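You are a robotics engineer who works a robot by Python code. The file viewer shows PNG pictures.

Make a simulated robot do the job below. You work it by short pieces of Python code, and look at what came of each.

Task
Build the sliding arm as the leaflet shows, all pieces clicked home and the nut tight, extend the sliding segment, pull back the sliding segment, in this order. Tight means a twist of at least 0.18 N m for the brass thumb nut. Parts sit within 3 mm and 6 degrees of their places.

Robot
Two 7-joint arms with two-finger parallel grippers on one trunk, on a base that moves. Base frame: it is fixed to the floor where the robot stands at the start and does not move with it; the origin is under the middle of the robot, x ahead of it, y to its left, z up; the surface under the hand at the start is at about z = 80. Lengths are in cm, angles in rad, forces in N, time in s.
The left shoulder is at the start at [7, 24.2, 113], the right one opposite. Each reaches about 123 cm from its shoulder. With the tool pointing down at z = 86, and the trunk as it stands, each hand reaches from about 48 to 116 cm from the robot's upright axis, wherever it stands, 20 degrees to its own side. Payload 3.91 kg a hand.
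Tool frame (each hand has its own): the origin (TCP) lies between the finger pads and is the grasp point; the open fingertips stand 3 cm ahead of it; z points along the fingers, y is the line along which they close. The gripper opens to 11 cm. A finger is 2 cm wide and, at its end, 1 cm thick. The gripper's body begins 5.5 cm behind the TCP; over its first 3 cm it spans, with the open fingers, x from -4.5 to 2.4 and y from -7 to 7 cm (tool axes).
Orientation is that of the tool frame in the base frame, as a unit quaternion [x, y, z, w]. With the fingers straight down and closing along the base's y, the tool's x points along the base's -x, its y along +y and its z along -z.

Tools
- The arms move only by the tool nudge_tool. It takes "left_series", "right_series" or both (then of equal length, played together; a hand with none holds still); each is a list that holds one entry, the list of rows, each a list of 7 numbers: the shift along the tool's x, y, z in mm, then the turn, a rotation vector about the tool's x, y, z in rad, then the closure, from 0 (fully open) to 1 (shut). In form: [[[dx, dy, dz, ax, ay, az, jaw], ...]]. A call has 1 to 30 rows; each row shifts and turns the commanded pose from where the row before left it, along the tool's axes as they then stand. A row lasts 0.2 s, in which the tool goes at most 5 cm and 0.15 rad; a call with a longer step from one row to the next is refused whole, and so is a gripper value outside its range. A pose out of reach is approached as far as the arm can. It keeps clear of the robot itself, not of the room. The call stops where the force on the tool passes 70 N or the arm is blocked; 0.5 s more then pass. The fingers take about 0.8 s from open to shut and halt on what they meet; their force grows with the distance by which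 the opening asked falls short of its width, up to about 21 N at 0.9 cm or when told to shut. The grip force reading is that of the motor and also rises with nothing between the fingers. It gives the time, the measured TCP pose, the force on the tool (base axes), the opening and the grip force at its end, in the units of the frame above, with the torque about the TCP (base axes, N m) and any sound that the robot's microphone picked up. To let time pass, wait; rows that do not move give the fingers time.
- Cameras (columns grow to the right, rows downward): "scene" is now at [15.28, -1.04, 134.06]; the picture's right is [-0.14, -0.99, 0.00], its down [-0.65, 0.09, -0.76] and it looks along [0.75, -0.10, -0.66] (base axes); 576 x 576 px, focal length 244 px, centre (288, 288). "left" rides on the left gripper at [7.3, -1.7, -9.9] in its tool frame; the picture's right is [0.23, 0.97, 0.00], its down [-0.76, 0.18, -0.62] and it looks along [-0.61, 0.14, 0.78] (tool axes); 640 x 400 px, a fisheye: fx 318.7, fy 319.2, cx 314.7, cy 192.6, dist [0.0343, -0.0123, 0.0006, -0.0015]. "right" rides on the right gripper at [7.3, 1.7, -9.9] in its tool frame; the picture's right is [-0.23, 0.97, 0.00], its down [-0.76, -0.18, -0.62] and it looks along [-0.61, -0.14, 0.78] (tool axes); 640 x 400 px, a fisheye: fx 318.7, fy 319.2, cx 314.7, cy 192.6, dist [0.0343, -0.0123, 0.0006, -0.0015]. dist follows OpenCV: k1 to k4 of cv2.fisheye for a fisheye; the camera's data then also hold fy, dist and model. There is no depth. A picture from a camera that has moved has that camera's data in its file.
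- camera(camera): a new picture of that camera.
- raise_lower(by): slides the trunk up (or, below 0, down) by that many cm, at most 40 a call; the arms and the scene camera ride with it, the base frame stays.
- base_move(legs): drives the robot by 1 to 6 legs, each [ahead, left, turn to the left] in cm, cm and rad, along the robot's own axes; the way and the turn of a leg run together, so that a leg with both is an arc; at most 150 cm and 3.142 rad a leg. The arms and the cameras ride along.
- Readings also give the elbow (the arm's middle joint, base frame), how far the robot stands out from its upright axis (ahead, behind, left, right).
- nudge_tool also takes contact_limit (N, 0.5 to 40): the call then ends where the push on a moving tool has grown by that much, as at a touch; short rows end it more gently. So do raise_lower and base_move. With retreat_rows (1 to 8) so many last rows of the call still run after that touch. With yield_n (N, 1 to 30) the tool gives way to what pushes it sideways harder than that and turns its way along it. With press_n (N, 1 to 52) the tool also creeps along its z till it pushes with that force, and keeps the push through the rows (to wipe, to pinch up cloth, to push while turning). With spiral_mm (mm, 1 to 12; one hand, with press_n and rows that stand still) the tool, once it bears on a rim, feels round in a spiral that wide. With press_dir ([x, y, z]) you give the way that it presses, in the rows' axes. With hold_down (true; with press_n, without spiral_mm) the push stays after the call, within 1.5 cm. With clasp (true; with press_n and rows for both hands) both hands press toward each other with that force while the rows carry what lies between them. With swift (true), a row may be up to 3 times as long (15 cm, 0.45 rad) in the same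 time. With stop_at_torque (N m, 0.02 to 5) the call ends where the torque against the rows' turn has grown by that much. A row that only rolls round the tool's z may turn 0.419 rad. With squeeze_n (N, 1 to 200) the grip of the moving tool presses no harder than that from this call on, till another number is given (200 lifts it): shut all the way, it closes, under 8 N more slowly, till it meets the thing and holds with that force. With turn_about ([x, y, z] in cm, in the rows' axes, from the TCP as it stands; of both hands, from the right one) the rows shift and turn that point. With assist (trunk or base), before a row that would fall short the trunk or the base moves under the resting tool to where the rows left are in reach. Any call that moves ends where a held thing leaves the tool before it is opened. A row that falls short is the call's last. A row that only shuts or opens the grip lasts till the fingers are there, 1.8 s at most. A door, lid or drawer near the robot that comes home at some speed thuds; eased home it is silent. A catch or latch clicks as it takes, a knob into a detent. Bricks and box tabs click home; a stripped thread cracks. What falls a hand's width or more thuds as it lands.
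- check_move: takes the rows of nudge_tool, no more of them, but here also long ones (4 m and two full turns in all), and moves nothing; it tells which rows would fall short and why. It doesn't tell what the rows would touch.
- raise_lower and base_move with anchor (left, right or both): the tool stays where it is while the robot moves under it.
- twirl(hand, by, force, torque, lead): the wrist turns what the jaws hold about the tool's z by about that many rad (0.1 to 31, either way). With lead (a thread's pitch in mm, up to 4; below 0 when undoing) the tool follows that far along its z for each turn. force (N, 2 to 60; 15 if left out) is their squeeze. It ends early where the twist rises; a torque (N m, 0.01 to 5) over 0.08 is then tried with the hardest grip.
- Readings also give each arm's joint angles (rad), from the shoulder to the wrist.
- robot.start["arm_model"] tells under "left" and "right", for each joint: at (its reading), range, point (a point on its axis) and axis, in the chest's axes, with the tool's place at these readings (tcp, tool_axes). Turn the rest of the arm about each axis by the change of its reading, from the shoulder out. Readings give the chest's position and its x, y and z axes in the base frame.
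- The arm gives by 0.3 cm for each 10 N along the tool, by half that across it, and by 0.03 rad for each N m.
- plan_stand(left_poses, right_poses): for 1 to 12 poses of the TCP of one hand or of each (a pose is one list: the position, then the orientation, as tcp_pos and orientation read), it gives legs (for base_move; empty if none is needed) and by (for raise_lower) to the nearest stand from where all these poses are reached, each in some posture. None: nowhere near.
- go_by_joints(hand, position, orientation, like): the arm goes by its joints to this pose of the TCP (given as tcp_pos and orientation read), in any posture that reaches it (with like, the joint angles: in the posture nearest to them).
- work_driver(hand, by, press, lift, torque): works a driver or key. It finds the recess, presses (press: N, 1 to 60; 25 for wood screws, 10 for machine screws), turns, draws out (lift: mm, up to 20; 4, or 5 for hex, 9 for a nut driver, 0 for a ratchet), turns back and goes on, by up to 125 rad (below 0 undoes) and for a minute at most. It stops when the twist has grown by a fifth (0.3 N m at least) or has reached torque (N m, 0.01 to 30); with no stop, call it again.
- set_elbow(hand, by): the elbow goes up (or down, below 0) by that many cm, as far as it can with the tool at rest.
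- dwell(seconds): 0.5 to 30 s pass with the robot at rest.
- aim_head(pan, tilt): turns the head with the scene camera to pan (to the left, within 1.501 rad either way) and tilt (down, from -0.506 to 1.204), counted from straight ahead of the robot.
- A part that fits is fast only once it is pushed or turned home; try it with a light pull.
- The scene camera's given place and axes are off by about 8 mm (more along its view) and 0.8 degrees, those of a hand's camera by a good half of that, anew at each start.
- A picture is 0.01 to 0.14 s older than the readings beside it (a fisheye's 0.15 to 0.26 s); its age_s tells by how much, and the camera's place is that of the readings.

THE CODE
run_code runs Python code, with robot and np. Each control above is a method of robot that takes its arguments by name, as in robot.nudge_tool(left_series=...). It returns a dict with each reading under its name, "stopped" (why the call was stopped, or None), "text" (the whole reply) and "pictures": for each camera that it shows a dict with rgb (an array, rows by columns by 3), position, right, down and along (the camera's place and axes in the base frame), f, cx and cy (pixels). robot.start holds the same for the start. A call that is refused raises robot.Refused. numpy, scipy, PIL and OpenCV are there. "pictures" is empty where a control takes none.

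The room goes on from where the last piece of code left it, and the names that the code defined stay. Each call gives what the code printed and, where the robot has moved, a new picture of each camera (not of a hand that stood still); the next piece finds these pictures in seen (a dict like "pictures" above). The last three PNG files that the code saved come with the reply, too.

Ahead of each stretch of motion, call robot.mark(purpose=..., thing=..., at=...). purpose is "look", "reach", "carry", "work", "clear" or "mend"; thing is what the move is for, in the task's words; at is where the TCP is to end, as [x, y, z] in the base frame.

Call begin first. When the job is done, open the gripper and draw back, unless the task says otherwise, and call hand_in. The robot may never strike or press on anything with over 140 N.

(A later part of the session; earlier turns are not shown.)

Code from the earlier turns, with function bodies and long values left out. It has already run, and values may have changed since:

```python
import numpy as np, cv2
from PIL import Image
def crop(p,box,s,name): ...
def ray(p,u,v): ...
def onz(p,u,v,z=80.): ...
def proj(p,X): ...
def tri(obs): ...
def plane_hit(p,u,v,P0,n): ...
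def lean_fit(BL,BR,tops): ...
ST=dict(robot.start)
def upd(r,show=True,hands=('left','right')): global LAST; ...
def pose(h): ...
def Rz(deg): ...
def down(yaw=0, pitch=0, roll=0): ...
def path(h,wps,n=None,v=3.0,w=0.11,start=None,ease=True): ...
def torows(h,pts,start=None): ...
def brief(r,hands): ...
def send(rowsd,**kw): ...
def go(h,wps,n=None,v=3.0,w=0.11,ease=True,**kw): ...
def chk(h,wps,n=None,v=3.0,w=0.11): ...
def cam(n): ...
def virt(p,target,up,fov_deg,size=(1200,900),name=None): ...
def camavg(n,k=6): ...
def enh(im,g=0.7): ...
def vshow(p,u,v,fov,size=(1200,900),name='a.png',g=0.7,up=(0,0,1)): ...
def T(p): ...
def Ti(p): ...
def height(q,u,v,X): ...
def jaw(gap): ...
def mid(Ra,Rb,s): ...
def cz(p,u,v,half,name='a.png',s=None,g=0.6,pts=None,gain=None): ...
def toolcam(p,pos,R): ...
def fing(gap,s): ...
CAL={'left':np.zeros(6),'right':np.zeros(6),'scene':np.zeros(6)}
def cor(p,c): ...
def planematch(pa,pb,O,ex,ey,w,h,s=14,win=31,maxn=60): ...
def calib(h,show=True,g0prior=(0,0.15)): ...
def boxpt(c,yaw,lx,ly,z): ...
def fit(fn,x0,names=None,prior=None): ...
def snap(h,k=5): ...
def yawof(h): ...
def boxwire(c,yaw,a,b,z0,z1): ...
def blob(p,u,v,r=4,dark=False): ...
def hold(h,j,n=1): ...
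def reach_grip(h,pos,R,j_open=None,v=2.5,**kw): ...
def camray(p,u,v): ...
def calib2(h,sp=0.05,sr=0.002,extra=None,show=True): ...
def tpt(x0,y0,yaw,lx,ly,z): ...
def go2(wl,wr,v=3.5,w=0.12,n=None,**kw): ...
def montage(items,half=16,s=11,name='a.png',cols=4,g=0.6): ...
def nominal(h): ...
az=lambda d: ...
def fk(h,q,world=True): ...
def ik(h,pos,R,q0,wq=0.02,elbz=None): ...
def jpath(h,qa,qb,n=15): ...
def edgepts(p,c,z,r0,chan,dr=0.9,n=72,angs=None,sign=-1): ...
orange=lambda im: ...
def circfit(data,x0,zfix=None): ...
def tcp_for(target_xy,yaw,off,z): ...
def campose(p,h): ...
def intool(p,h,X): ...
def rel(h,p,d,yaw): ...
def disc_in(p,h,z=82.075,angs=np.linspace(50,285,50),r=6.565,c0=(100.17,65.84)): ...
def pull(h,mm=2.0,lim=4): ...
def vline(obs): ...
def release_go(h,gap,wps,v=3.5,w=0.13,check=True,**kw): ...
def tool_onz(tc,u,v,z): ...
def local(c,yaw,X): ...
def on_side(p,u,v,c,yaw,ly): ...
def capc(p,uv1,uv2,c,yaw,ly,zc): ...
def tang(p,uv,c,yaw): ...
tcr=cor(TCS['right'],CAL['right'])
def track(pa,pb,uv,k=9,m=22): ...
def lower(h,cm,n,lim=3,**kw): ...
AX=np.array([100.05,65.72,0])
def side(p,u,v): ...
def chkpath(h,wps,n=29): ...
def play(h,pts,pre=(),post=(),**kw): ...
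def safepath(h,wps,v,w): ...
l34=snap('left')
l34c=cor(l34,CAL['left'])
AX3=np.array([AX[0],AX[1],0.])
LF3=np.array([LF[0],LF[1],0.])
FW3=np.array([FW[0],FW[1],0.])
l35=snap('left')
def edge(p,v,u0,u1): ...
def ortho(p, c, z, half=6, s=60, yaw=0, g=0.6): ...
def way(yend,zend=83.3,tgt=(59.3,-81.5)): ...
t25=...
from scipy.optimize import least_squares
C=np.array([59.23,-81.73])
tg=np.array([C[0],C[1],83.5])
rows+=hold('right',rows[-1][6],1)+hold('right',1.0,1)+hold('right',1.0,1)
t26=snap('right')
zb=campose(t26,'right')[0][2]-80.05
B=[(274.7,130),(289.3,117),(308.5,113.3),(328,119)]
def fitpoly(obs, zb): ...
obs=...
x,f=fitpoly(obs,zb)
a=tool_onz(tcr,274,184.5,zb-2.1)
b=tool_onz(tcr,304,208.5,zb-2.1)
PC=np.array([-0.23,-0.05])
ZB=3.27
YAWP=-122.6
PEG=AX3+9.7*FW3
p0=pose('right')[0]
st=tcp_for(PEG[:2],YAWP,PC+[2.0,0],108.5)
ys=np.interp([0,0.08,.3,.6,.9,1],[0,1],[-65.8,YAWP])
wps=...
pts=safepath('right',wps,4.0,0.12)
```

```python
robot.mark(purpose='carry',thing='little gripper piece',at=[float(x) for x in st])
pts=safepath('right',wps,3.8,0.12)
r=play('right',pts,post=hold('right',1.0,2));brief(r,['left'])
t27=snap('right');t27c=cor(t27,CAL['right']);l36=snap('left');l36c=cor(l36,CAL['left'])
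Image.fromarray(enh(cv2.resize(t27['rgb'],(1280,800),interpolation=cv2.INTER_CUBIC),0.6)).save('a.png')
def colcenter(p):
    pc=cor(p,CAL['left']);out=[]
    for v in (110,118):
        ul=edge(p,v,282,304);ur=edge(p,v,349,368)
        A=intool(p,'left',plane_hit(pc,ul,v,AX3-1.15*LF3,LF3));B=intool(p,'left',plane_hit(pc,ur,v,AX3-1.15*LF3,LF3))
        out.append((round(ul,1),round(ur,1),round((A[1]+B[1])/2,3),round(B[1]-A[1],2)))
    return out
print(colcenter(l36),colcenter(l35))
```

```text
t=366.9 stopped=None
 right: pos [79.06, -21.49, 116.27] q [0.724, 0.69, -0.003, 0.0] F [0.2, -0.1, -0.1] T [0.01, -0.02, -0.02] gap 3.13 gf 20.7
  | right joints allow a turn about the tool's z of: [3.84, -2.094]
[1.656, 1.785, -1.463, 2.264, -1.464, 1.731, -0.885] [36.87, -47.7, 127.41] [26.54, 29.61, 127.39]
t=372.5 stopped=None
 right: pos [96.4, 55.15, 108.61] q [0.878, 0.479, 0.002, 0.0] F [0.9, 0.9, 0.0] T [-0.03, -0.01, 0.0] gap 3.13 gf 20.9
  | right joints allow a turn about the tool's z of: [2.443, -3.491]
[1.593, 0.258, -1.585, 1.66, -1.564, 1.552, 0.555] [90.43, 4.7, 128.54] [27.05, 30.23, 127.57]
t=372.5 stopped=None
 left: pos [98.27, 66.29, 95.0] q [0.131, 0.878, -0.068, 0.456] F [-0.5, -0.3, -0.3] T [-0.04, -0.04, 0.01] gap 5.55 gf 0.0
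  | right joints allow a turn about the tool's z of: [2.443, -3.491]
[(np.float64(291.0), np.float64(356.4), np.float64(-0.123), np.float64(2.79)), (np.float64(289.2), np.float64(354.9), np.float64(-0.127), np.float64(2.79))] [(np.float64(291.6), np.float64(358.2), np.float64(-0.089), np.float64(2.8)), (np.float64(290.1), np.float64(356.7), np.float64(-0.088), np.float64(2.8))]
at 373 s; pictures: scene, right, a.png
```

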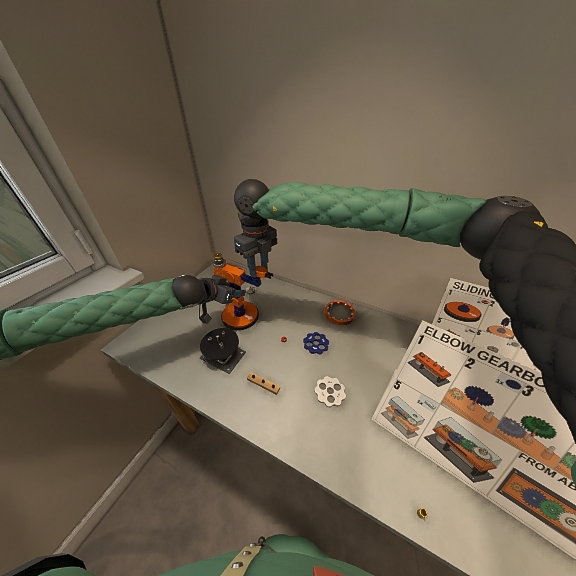

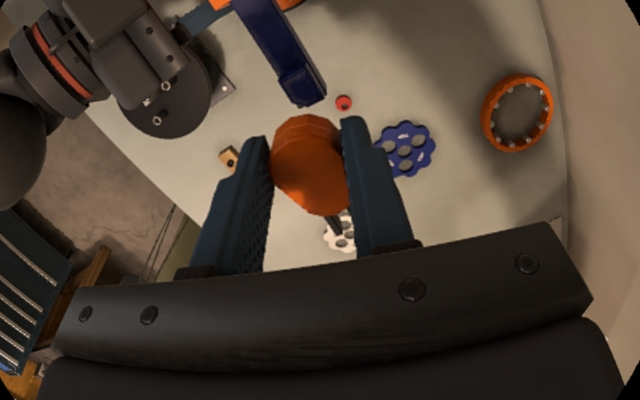

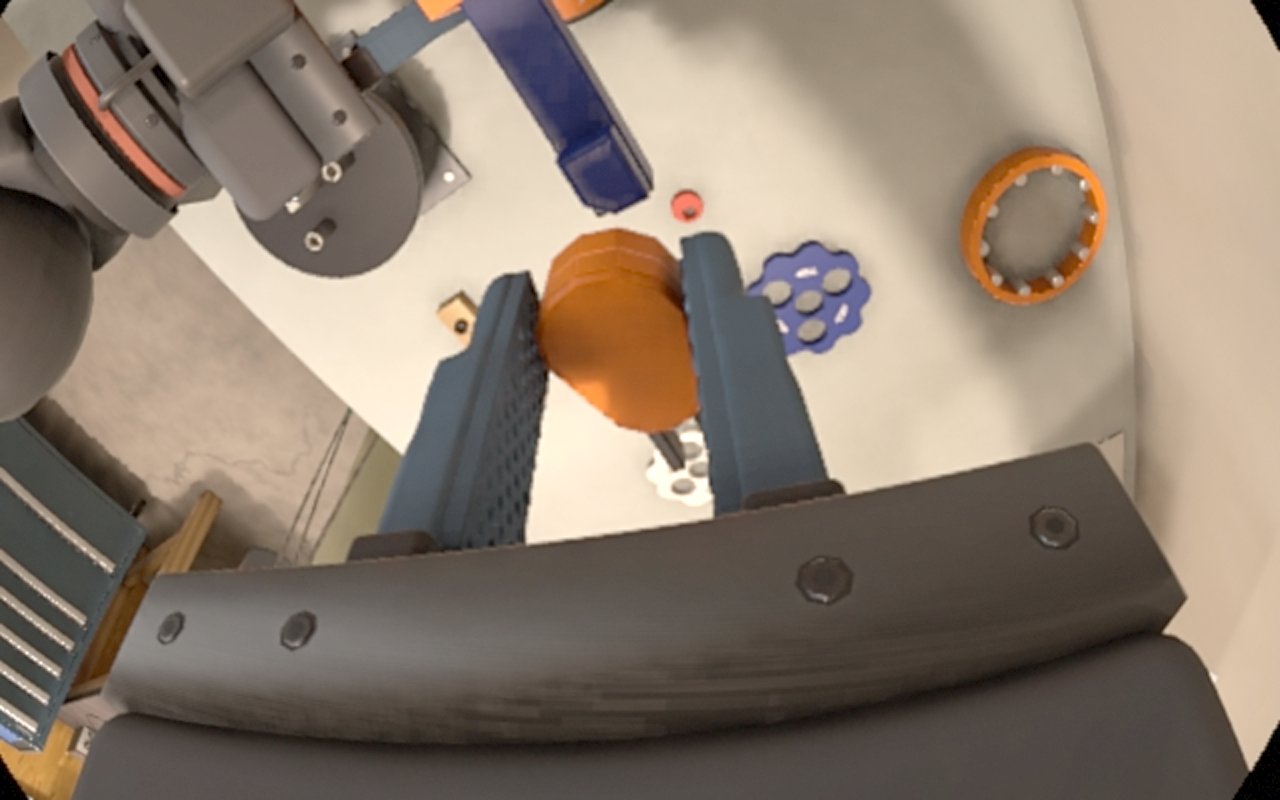

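```python
robot.mark(purpose='work',thing='long blue segment (steady the tower)',at=[98.25,66.2,95.0])
r=send({'left':[[0,-0.8,0,0,0,0,jaw(3.8)]]+hold('left',1.0,1)+hold('left',1.0,2)});print(r.get('left_mean force'))
t28=snap('right',9);t28c=cor(t28,CAL['right'])
cz(t28,290,62,(65,62),'a.png',g=0.55,gain=1.8)
print(campose(t28,'right')[0],pose('right')[0],yawof('right'))
Image.fromarray(np.hstack([ortho(t28c,PEG+1.0*-FW3,101.7,4,80,yaw=-107.1,g=0.45),ortho(t28c,PEG+1.0*-FW3,102.7,4,80,yaw=-107.1,g=0.45)])).save('b.png')
```

```text
t=373.9 stopped=None
 left: pos [98.26, 66.23, 95.02] q [0.13, 0.878, -0.067, 0.456] F [-1.1, 2.5, 1.9] T [0.07, 0.02, 0.02] gap 2.75 gf 20.6
  | left joints allow a turn about the tool's z of: [4.887, -3.491]
[-0.84, 1.59, 2.36]
[ 96.35  55.14 108.5 ] [ 96.39  55.17 108.6 ] (np.float64(-122.77), array([0.2 , 0.11]))
at 374 s; pictures: scene, left, a.png, b.png
```

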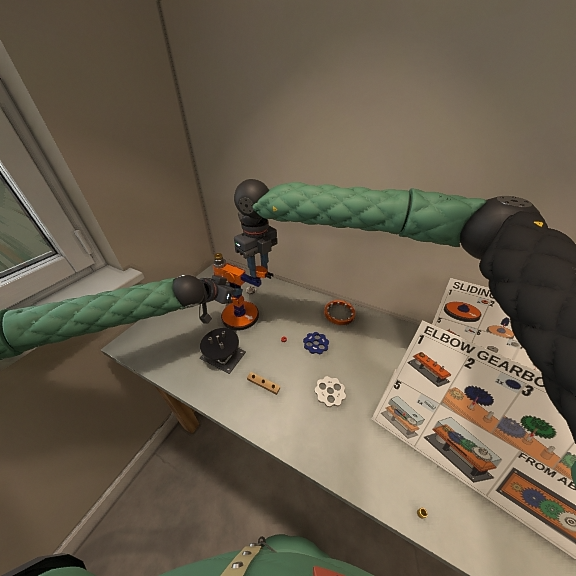

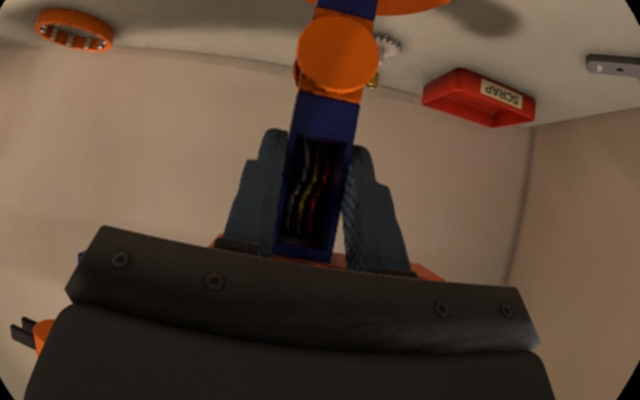

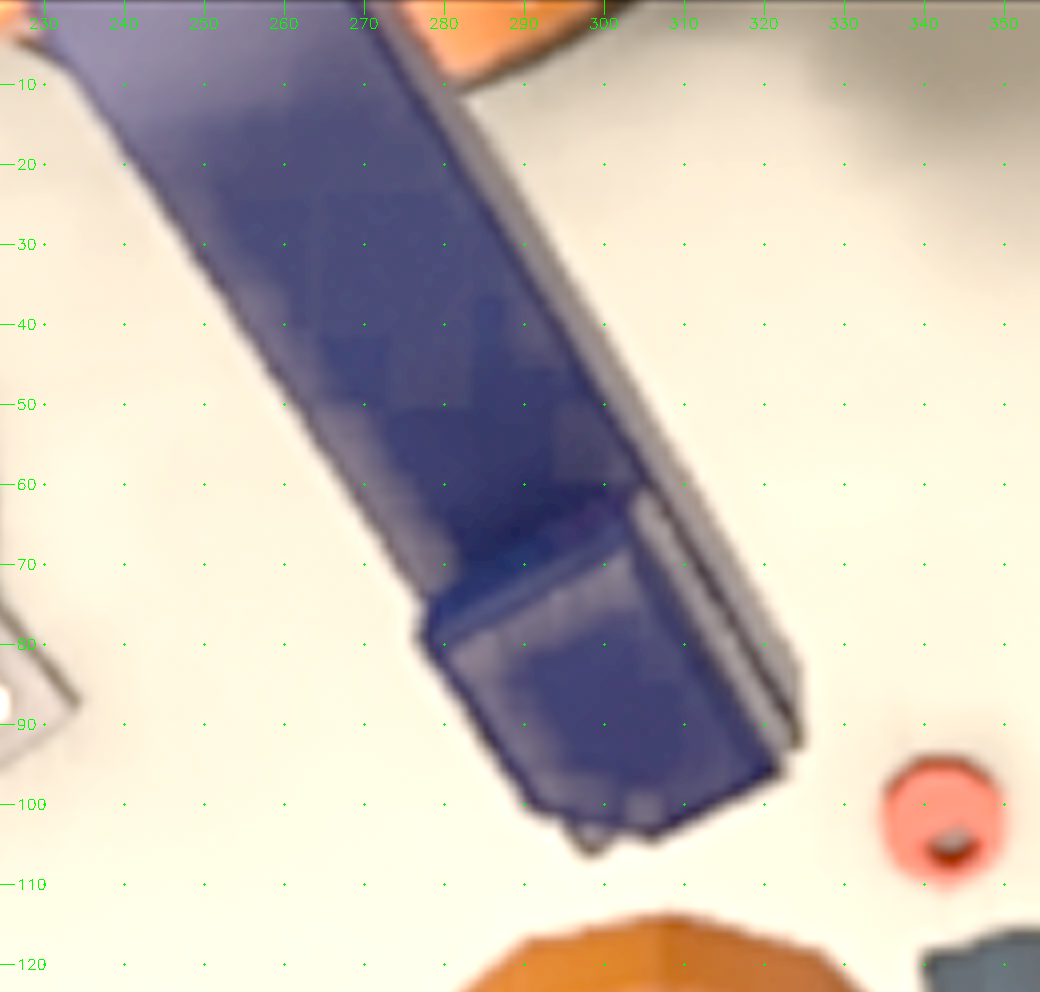

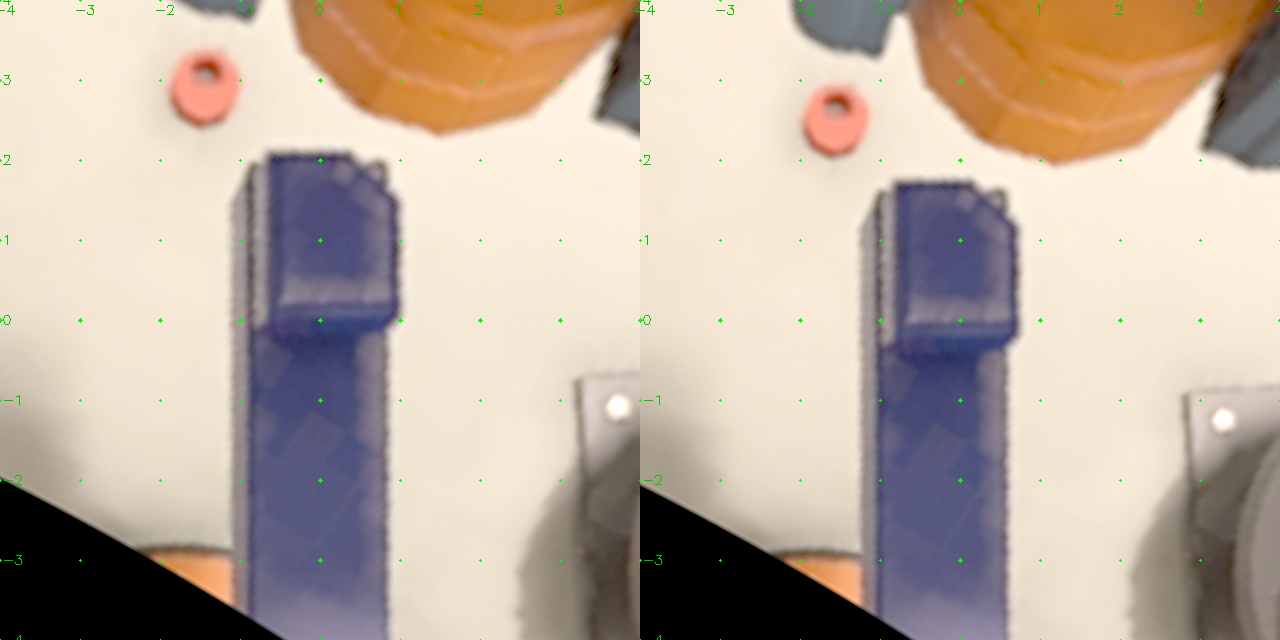

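```python
cz(l34,130,105,(48,32),'a.png',g=0.6,gain=1.6)
```

```text
at 374 s; pictures: a.png
```

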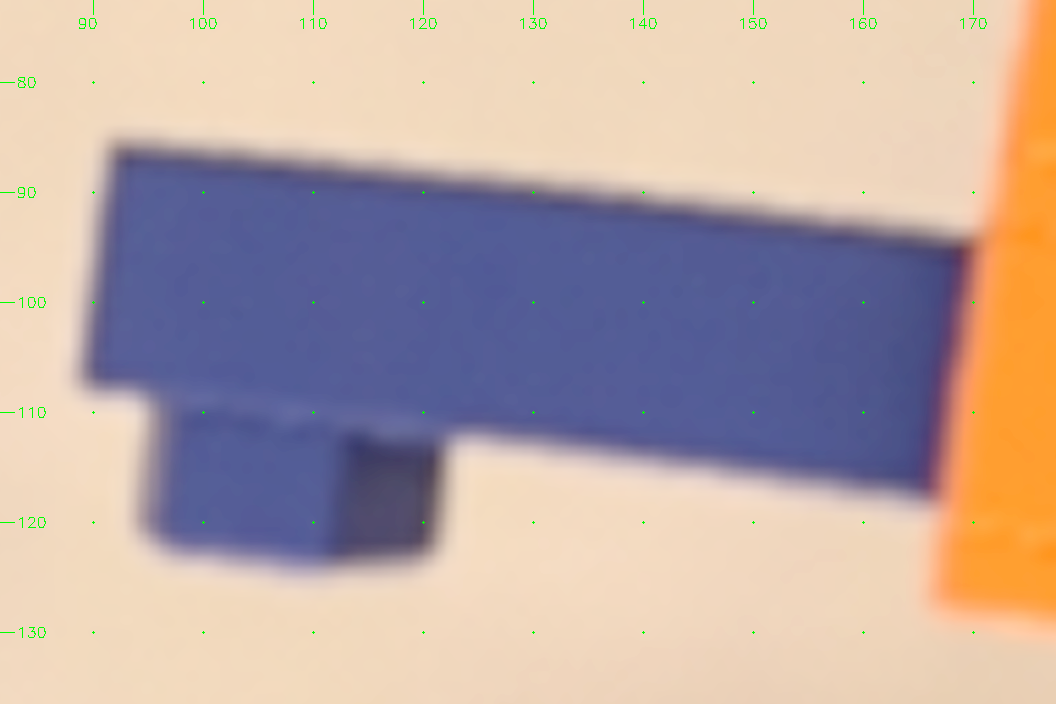

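```python
for nm,u,v,lat in [('tip bottom',91.6,85.3,-0.87),('tip top',88.8,107.8,-0.87),('seg top',150,116,-0.87),('seg bottom',150,91.8,-0.87),('peg rear near top',112,124.3,-0.8),('peg rear near base',113.3,111.3,-0.8),('peg front near',95.6,112,-0.8),('peg rear far',121.8,115,0.8),('sleeve top front',165.8,127.6,-1.5),('sleeve bottom front',176.5,64.5,-1.5)]:
    print(nm,local(AX[:2],-107.1,plane_hit(l34c,u,v,AX3+lat*LF3,LF3)))
for zs in (101.0,101.3,101.7):
    print(zs,'seg top corners',[local(AX[:2],-107.1,onz(t28c,u,v,zs)) for u,v in [(324.8,92.5),(298.3,106.7),(305.5,59.8),(277.8,74.3),(269,0),(240,17.5)]])
    print('   peg top',[local(AX[:2],-107.1,onz(t28c,u,v,zs+1.05)) for u,v in [(322.5,96.3),(306,104.7),(290.7,100.3),(276.4,79.3),(303.8,65)]])
```

```text
tip bottom [10.68 -0.87 99.87]
tip top [ 10.66  -0.87 101.51]
seg top [  5.46  -0.87 101.51]
seg bottom [ 5.73 -0.87 99.87]
peg rear near top [  8.48  -0.8  102.47]
peg rear near base [  8.49  -0.8  101.54]
peg front near [ 10.04  -0.8  101.76]
peg rear far [  8.61   0.8  101.85]
sleeve top front [  3.92  -1.5  102.06]
sleeve bottom front [ 3.9  -1.5  97.88]
101.0 seg top corners [array([ 10.89,   0.76, 101.  ]), array([ 10.92,  -0.97, 101.  ]), array([  8.72,   0.75, 101.  ]), array([  8.69,  -0.97, 101.  ]), array([  5.  ,   0.75, 101.  ]), array([  4.98,  -1.  , 101.  ])]
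   peg top [array([ 10.65,   0.71, 102.05]), array([ 10.65,  -0.29, 102.05]), array([ 10.03,  -0.87, 102.05]), array([  8.65,  -0.91, 102.05]), array([  8.69,   0.69, 102.05])]
101.3 seg top corners [array([ 10.78,   0.8 , 101.3 ]), array([ 10.82,  -0.9 , 101.3 ]), array([  8.65,   0.79, 101.3 ]), array([  8.62,  -0.89, 101.3 ]), array([  5.  ,   0.79, 101.3 ]), array([  4.98,  -0.93, 101.3 ])]
   peg top [array([ 10.55,   0.76, 102.35]), array([ 10.55,  -0.22, 102.35]), array([  9.94,  -0.79, 102.35]), array([  8.58,  -0.83, 102.35]), array([  8.61,   0.74, 102.35])]
101.7 seg top corners [array([ 10.64,   0.86, 101.7 ]), array([ 10.68,  -0.8 , 101.7 ]), array([  8.57,   0.85, 101.7 ]), array([  8.53,  -0.79, 101.7 ]), array([  5.  ,   0.85, 101.7 ]), array([  4.98,  -0.82, 101.7 ])]
   peg top [array([ 10.4 ,   0.82, 102.75]), array([ 10.4 ,  -0.13, 102.75]), array([  9.81,  -0.69, 102.75]), array([  8.49,  -0.72, 102.75]), array([  8.52,   0.81, 102.75])]
at 374 s; pictures: none, as the robot has not moved
```

```python
PEGT=AX3+9.53*FW3+[0,0,102.5]
Xt=intool(t28,'right',PEGT);d=Xt-np.array([PC[0],PC[1],ZB])-[0,0,0.4];print(Xt,d)
tg=rel('right',t28,d,0)
robot.mark(purpose='carry',thing='little gripper piece',at=[float(tg[0]),float(tg[1]),104.8])
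mid=rel('right',t28,d*[0.85,0.85,0.5],0)
rows=torows('right',path('right',[(mid,down(-122.8),1.0),(tg,down(-122.8),1.0)],n=5))+hold('right',1.0,2)
r=send({'right':rows});print(r.get('right_mean force'))
t29=snap('right',9);t29c=cor(t29,CAL['right'])
pos,R=campose(t29,'right');S=pos+R.apply([PC[0],PC[1],ZB]);print(pos,local(AX[:2],-107.1,S))
W=[proj(t29c,w) for w in boxwire(AX3+7.3*FW3,-107.1,6.8,1.69,101.5,101.5)[:1]]+[proj(t29c,w) for w in boxwire(PEGT,-107.1,1.97,1.6,101.5,102.5)[:2]]
cz(t29,290,90,(90,85),'a.png',g=0.55,gain=1.8,pts=W)
Image.fromarray(ortho(t29c,AX3+7*FW3,101.5,4,100,yaw=-107.1,g=0.45)).save('b.png')
```

```text
[ 1.68 -0.06  6.01] [ 1.91 -0.01  2.34]
t=375.4 stopped=None
 right: pos [97.65, 56.83, 106.16] q [0.879, 0.478, 0.002, -0.001] F [0.6, 0.3, 0.2] T [-0.01, 0.0, -0.03] gap 3.13 gf 21.4
  | right joints allow a turn about the tool's z of: [2.443, -3.491]
[-0.23, 0.18, -0.18]
[ 97.56  56.82 106.21] [  9.43   0.13 102.94]
at 375 s; pictures: scene, right, a.png, b.png
```

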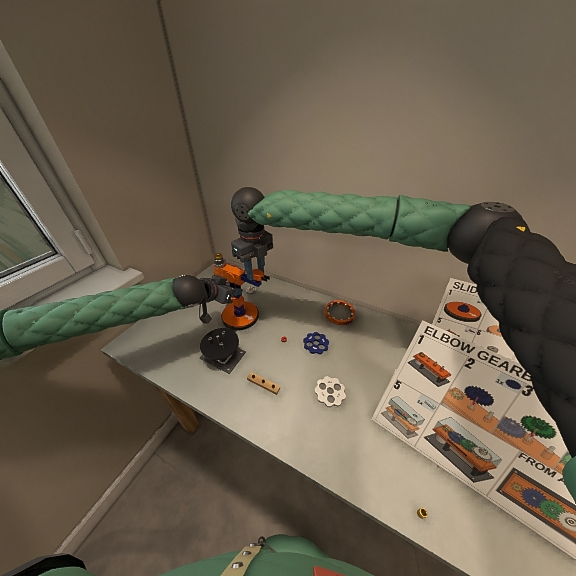

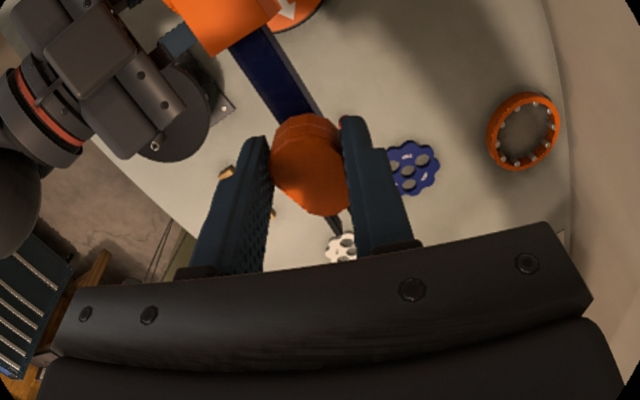

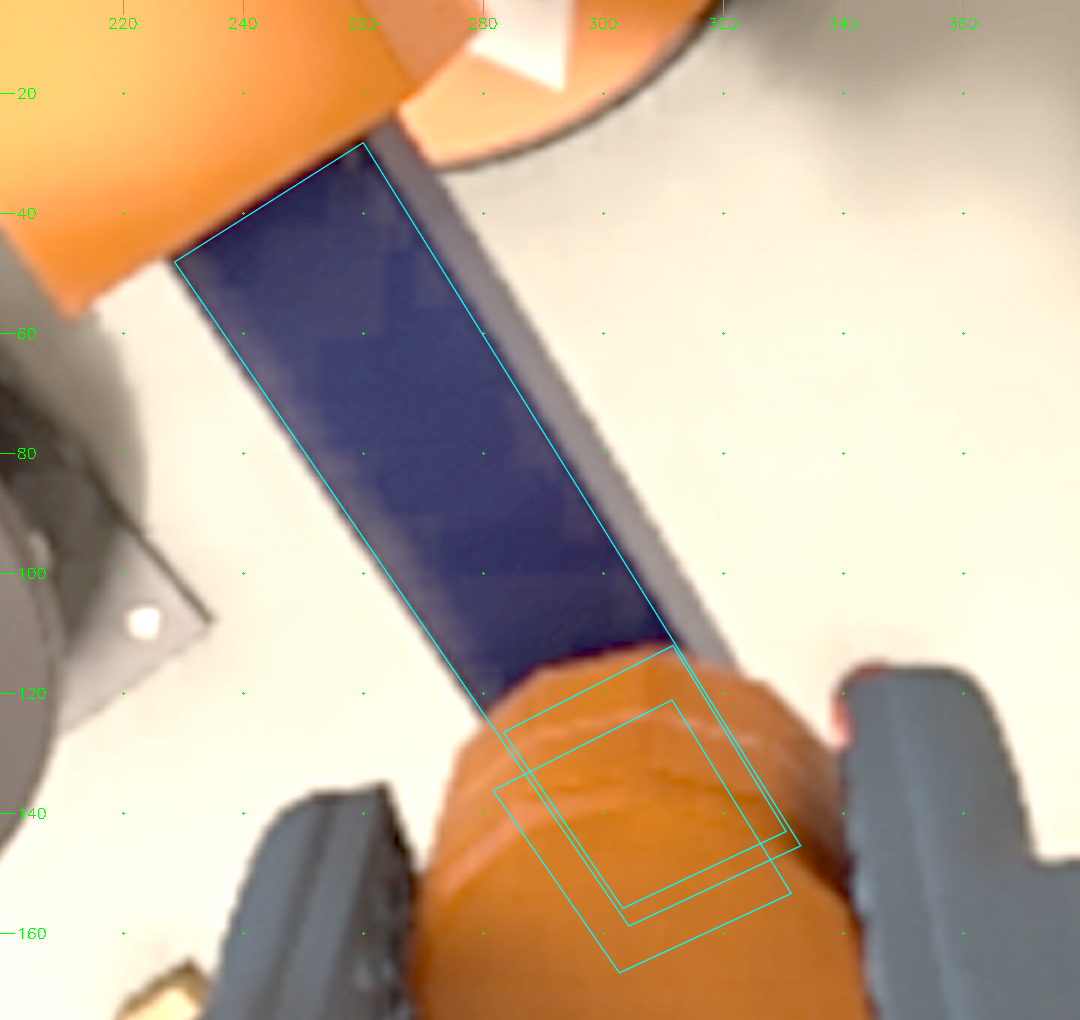

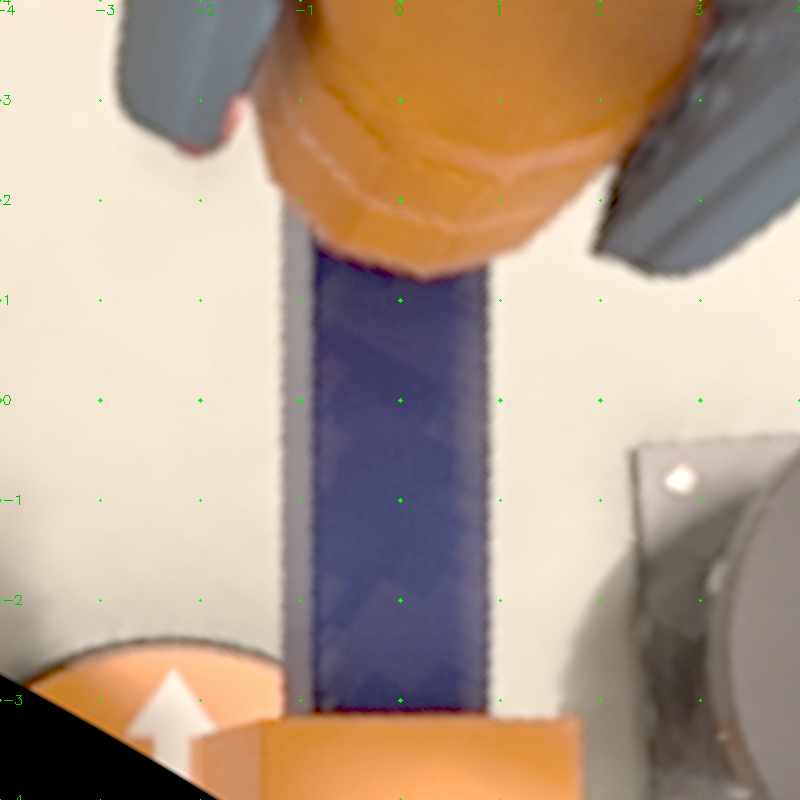

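```python
Rr_=pose('right')[1];dd=Rr_.inv().apply(0.8*FW3-1.1*LF3);z0=campose(t29,'right')[0][2]
robot.mark(purpose='carry',thing='little gripper piece',at=[97.5,56.75,104.8])
rows=[[float(dd[0]),float(dd[1]),1.5,0,0,0,1.0]]+[[0,0,1.5,0,0,0,1.0]]*10
r=send({'right':rows},contact_limit=3)
t30=snap('right',7);t30c=cor(t30,CAL['right'])
pos,R=campose(t30,'right');S=pos+R.apply([PC[0],PC[1],ZB]);print(pos,local(AX[:2],-107.1,S))
Image.fromarray(ortho(t30c,AX3+7*FW3,101.5,4,100,yaw=-107.1,g=0.45)).save('b.png')
```

```text
t=377.2 stopped=stopped in row 6 (right hand): the force on the tool changed by as much as was asked; the commanded pose now lies on the row's line, as far along as the tool got
 right: pos [97.52, 56.55, 105.77] q [0.879, 0.478, 0.002, -0.001] F [0.1, 0.7, 0.3] T [0.05, 0.0, -0.03] gap 3.13 gf 21.1
  | right joints allow a turn about the tool's z of: [2.443, -3.491]
  | stopped in row 6 (right hand): the force on the tool changed by as much as was asked; the commanded pose now lies on the row's line, as far along as the tool got
[ 97.38  56.48 105.74] [  9.81   0.06 102.47]
at 377 s; pictures: scene, right, b.png
```

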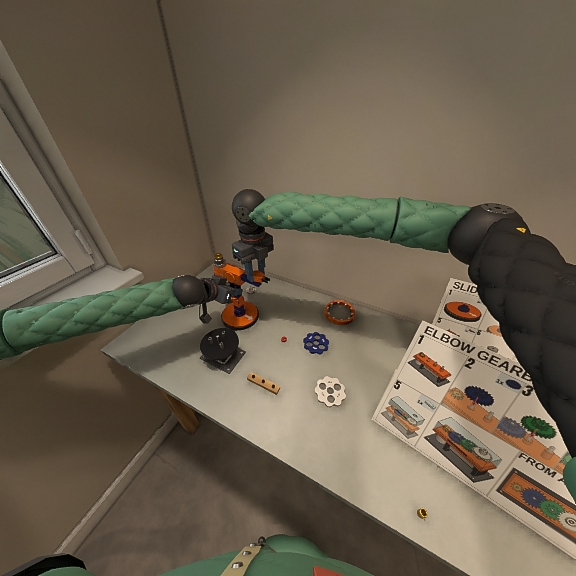

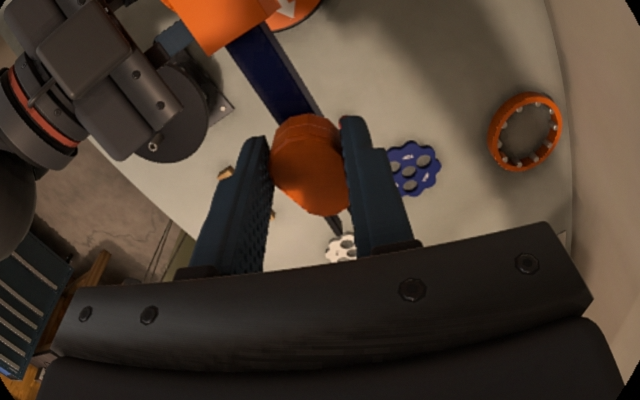

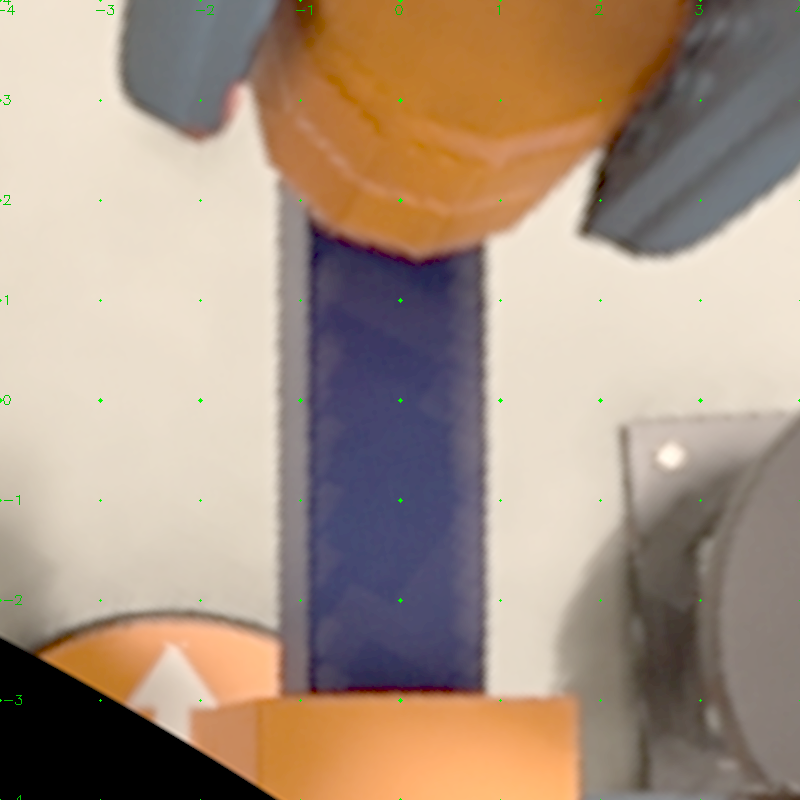

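```python
montage([(t28,222,12),(t29,212,55),(t30,208,52)],half=16,s=14,cols=3,name='a.png',g=0.6)
```

```text
at 377 s; pictures: a.png
```

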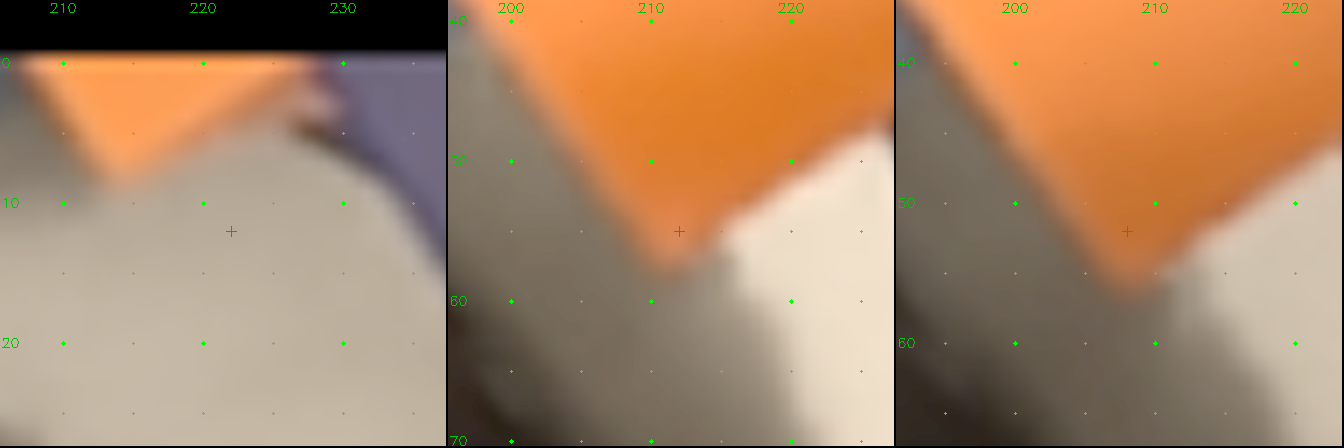

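```python
ref=None
for p,pc,(u,v) in [(t28,t28c,(213.7,9.0)),(t29,t29c,(211.0,58.0)),(t30,t30c,(208,57))]:
    K=local(AX[:2],-107.1,onz(pc,u,v,102.06));pos,R=campose(p,'right');S=local(AX[:2],-107.1,pos+R.apply([PC[0],PC[1],ZB]))
    if ref is None: ref=np.array([9.53,0.0])-K[:2]
    print(K,'peg',K[:2]+ref,'socket',S,'off',S[:2]-K[:2]-ref)
```

```text
[  3.89  -1.58 102.06] peg [9.53 0.  ] socket [ 11.38  -0.52 105.23] off [ 1.85 -0.52]
[  3.8   -1.58 102.06] peg [9.44 0.01] socket [  9.43   0.13 102.94] off [-0.    0.13]
[  4.03  -1.54 102.06] peg [9.67 0.04] socket [  9.81   0.06 102.47] off [0.13 0.02]
at 377 s; pictures: none, as the robot has not moved
```

```python
robot.mark(purpose='work',thing='little gripper piece (press home)',at=[97.55,56.7,104.8])
dd=pose('right')[1].inv().apply(-0.35*FW3)
r=send({'right':[[float(dd[0]),float(dd[1]),0,0,0,0,1.0]]*5+hold('right',1.0,4)},press_n=4.5);brief(r,['left']);print(r.get('right_mean force'))
def offs(p):
    pc=cor(p,CAL['right']);pos,R=campose(p,'right');S=local(AX[:2],-107.1,pos+R.apply([PC[0],PC[1],ZB]));print(pos,S);return pc
t31=snap('right',7);t31c=offs(t31)
montage([(t30,208,52),(t31,208,56),(t30,308,120),(t31,308,120)],half=16,s=11,cols=4,name='a.png',g=0.6)
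```

```text
t=379.3 stopped=None
 right: pos [97.58, 56.59, 105.05] q [0.878, 0.479, -0.001, 0.0] F [-2.0, -1.1, 1.4] T [-0.1, 0.14, 0.02] gap 3.13 gf 20.1
  | right joints allow a turn about the tool's z of: [2.443, -3.491]
  | heard: snap
t=379.3 stopped=None
 left: pos [98.26, 66.21, 95.03] q [0.131, 0.878, -0.067, 0.455] F [-0.8, 1.1, -0.4] T [0.03, 0.13, 0.1] gap 2.75 gf 20.9
  | right joints allow a turn about the tool's z of: [2.443, -3.491]
  | heard: snap
[-1.46, -0.31, 1.1]
[ 97.5   56.67 105.05] [  9.61   0.1  101.78]
at 379 s; pictures: scene, right, a.png
```

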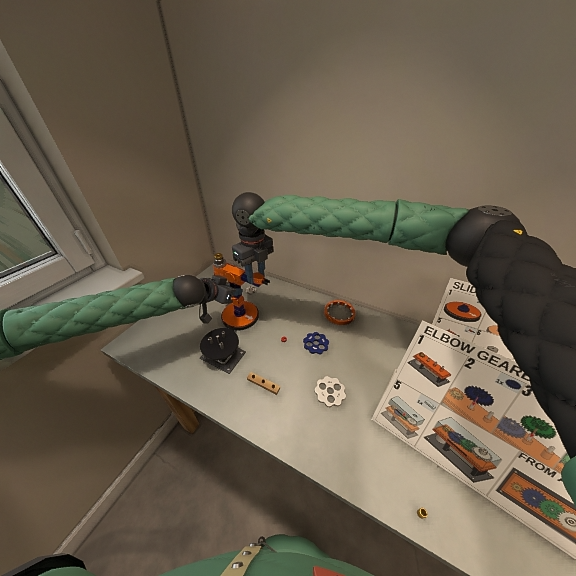

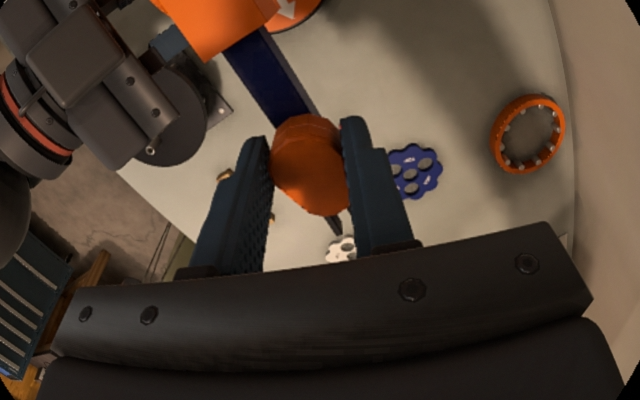

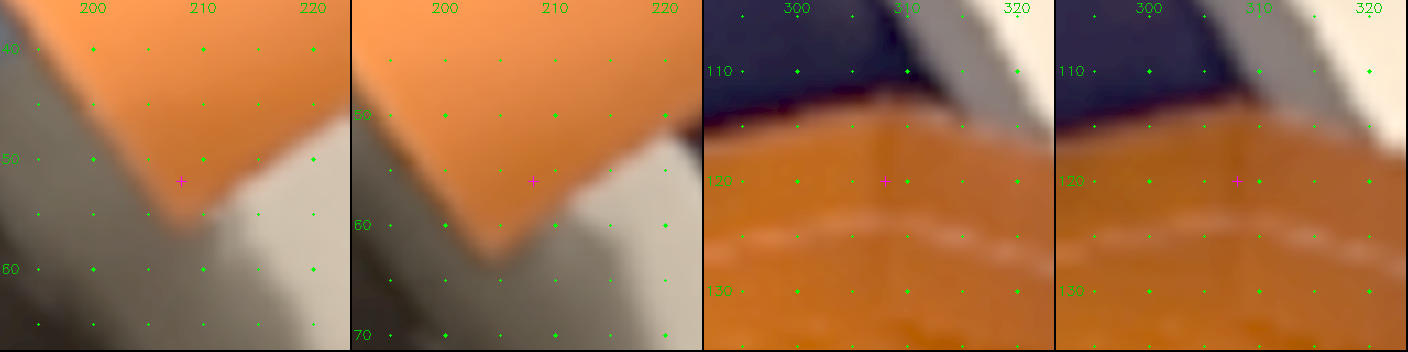

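```python
r=send({'right':hold('right',1.0,6)},press_n=11);print(r.get('right_mean force'));brief(r,['left'])
t32=snap('right',7);t32c=offs(t32)
robot.mark(purpose='work',thing='little gripper piece (light pull)',at=[97.55,56.65,105.0])
r=send({'right':[[0,0,-1.0,0,0,0,1.0]]*3+hold('right',1.0,3)},contact_limit=4);print(r.get('right_mean force'));brief(r,['left'])
t33=snap('right',7);t33c=offs(t33)
montage([(t31,205,62),(t32,205,62),(t33,205,62),(t31,308,120),(t32,308,120),(t33,308,120)],half=16,s=12,cols=3,name='a.png',g=0.6)
```

```text
t=380.6 stopped=None
 right: pos [97.54, 56.58, 105.0] q [0.879, 0.478, -0.002, 0.001] F [-2.6, -5.8, 10.9] T [-0.11, 0.13, 0.0] gap 3.13 gf 21.0
  | right joints allow a turn about the tool's z of: [2.443, -3.491]
[-1.97, -4.51, 9.55]
t=380.6 stopped=None
 left: pos [98.26, 66.21, 95.02] q [0.131, 0.878, -0.067, 0.456] F [0.8, 0.0, 1.0] T [0.08, 0.01, 0.06] gap 2.75 gf 20.8
  | right joints allow a turn about the tool's z of: [2.443, -3.491]
[ 97.47  56.67 105.01] [  9.62   0.07 101.74]
t=381.6 stopped=stopped in row 2 (right hand): the force on the tool changed by as much as was asked; the commanded pose now lies on the row's line, as far along as the tool got
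 right: pos [97.58, 56.64, 105.06] q [0.878, 0.478, -0.003, 0.002] F [0.2, -0.7, 0.5] T [-0.11, 0.03, -0.01] gap 3.13 gf 21.3
  | right joints allow a turn about the tool's z of: [2.443, -3.491]
  | stopped in row 2 (right hand): the force on the tool changed by as much as was asked; the commanded pose now lies on the row's line, as far along as the tool got
None
t=381.6 stopped=stopped in row 2 (right hand): the force on the tool changed by as much as was asked; the commanded pose now lies on the row's line, as far along as the tool got
 left: pos [98.27, 66.23, 95.03] q [0.131, 0.878, -0.068, 0.456] F [-0.6, -0.2, 0.6] T [-0.03, 0.08, 0.02] gap 2.75 gf 21.2
  | right joints allow a turn about the tool's z of: [2.443, -3.491]
  | stopped in row 2 (right hand): the force on the tool changed by as much as was asked; the commanded pose now lies on the row's line, as far along as the tool got
[ 97.38  56.66 104.94] [  9.68  -0.01 101.67]
at 382 s; pictures: scene, a.png
```

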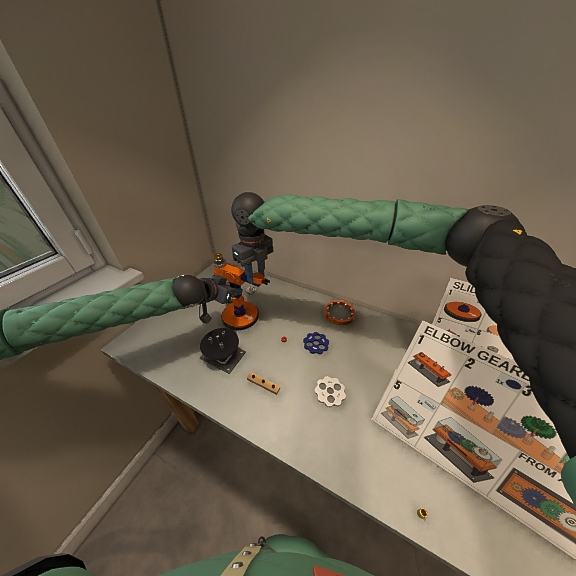

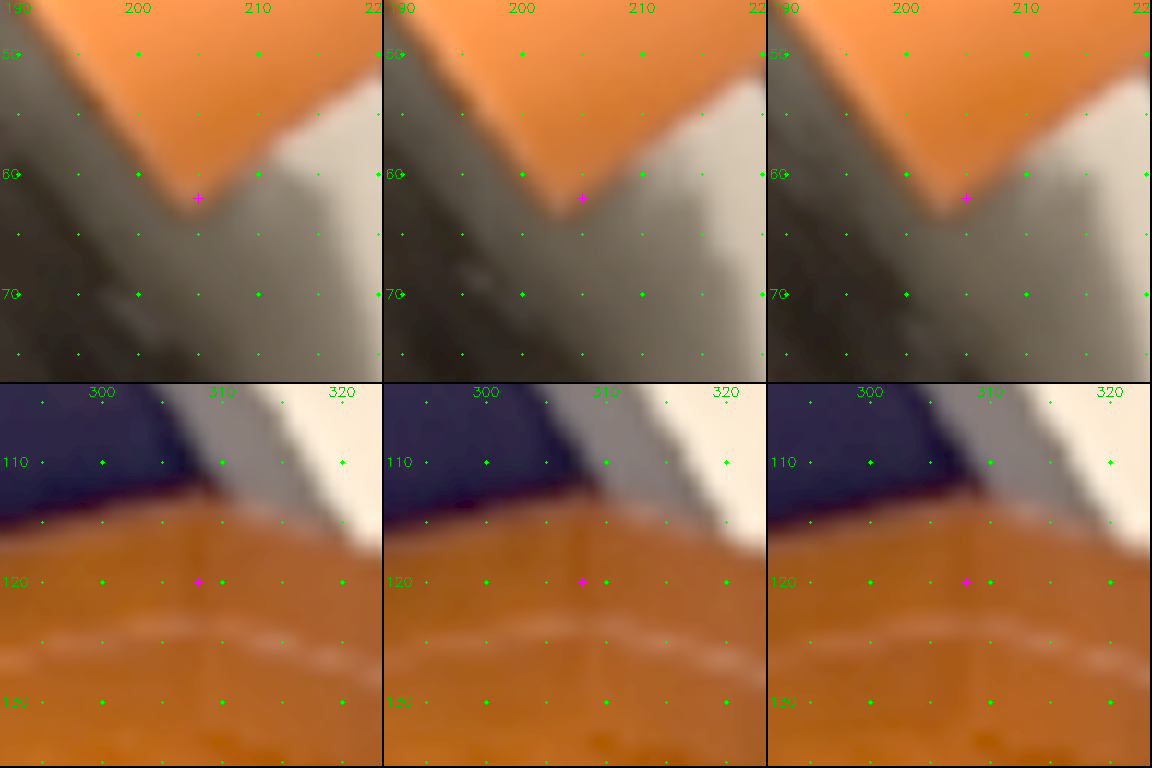

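```python
r=send({'right':[[0,0,-0.8,0,0,0,1.0]]*4+hold('right',1.0,3)},contact_limit=4);print(r.get('right_mean force'));brief(r,['left'])
t34=snap('right',7);t34c=offs(t34)
montage([(t33,205,62),(t34,205,62),(t33,308,120),(t34,308,120)],half=16,s=11,cols=4,name='a.png',g=0.6)
```

```text
t=382.7 stopped=stopped in row 3 (right hand): the force on the tool changed by as much as was asked; the commanded pose now lies on the row's line, as far along as the tool got
 right: pos [97.57, 56.64, 105.09] q [0.879, 0.477, -0.001, 0.0] F [-0.6, -0.7, -1.3] T [0.06, 0.04, 0.02] gap 3.13 gf 21.1
  | right joints allow a turn about the tool's z of: [2.443, -3.491]
  | stopped in row 3 (right hand): the force on the tool changed by as much as was asked; the commanded pose now lies on the row's line, as far along as the tool got
None
t=382.7 stopped=stopped in row 3 (right hand): the force on the tool changed by as much as was asked; the commanded pose now lies on the row's line, as far along as the tool got
 left: pos [98.27, 66.24, 95.03] q [0.131, 0.878, -0.069, 0.456] F [0.4, 0.3, 0.7] T [-0.08, 0.06, 0.03] gap 2.75 gf 21.2
  | right joints allow a turn about the tool's z of: [2.443, -3.491]
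  | stopped in row 3 (right hand): the force on the tool changed by as much as was asked; the commanded pose now lies on the row's line, as far along as the tool got
[ 97.43  56.67 105.05] [  9.64   0.04 101.78]
at 383 s; pictures: scene, a.png
```

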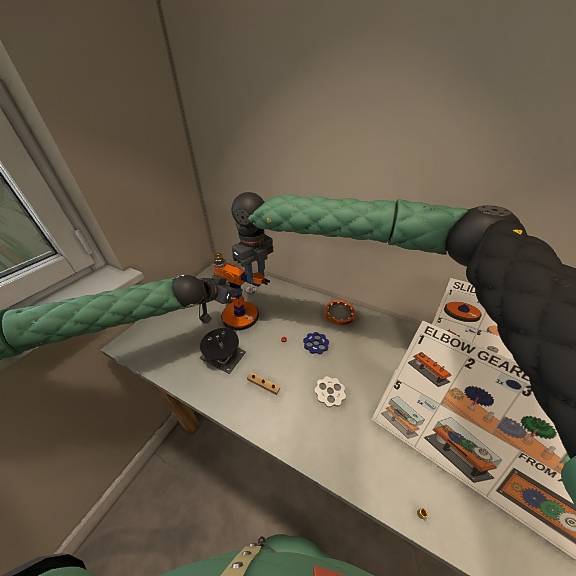

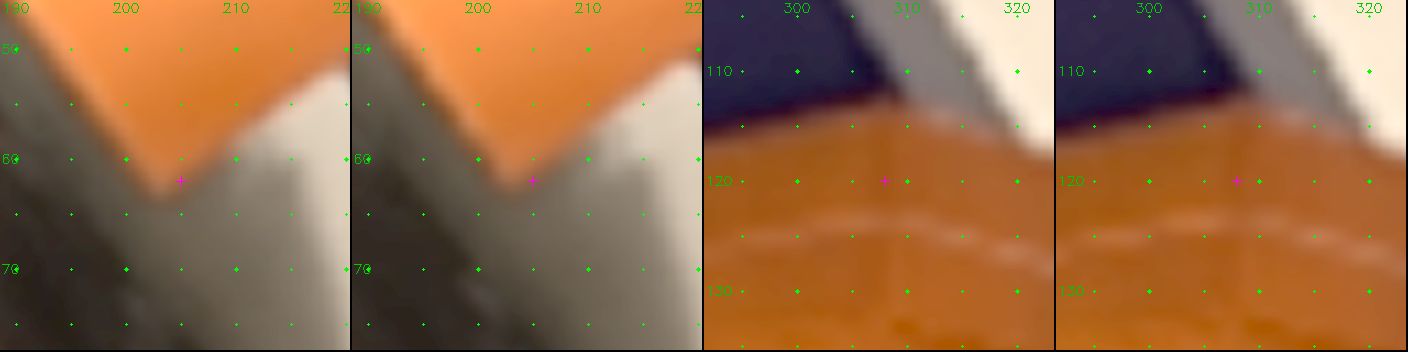

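```python
P_in=pose('right')[0].copy();Pc_in=campose(t34,'right')[0].copy()
robot.mark(purpose='work',thing='sliding segment (extend)',at=[float(x) for x in P_in+6*FW3])
dd=pose('right')[1].inv().apply(FW3)
steps=[1.0,1.8]+[2.5]*28
rows=[[float(dd[0]*s),float(dd[1]*s),float(dd[2]*s),0,0,0,1.0] for s in steps]
r=send({'right':rows},contact_limit=6.5);brief(r,['left'])
print('moved',local([0,0],-107.1,pose('right')[0]-P_in))
t35=snap('right',7);t35c=offs(t35)
Image.fromarray(enh(cv2.resize(t35['rgb'],(1280,800),interpolation=cv2.INTER_CUBIC),0.6)).save('a.png')
s8=snap('scene');cz(s8,250,285,(55,55),'b.png',g=0.7)
```

```text
t=389.0 stopped=None
 right: pos [95.48, 49.8, 104.97] q [0.878, 0.479, -0.001, 0.0] F [-0.4, 1.5, -0.9] T [0.03, -0.05, 0.02] gap 3.13 gf 21.0
  | right joints allow a turn about the tool's z of: [2.443, -3.491]
t=389.0 stopped=None
 left: pos [98.27, 66.22, 95.03] q [0.13, 0.878, -0.068, 0.456] F [-0.7, -0.1, -0.3] T [0.03, 0.08, 0.06] gap 2.75 gf 20.8
  | right joints allow a turn about the tool's z of: [2.443, -3.491]
moved [ 7.15  0.01 -0.12]
[ 95.27  49.69 104.88] [ 16.94   0.04 101.61]
at 389 s; pictures: scene, right, a.png, b.png
```

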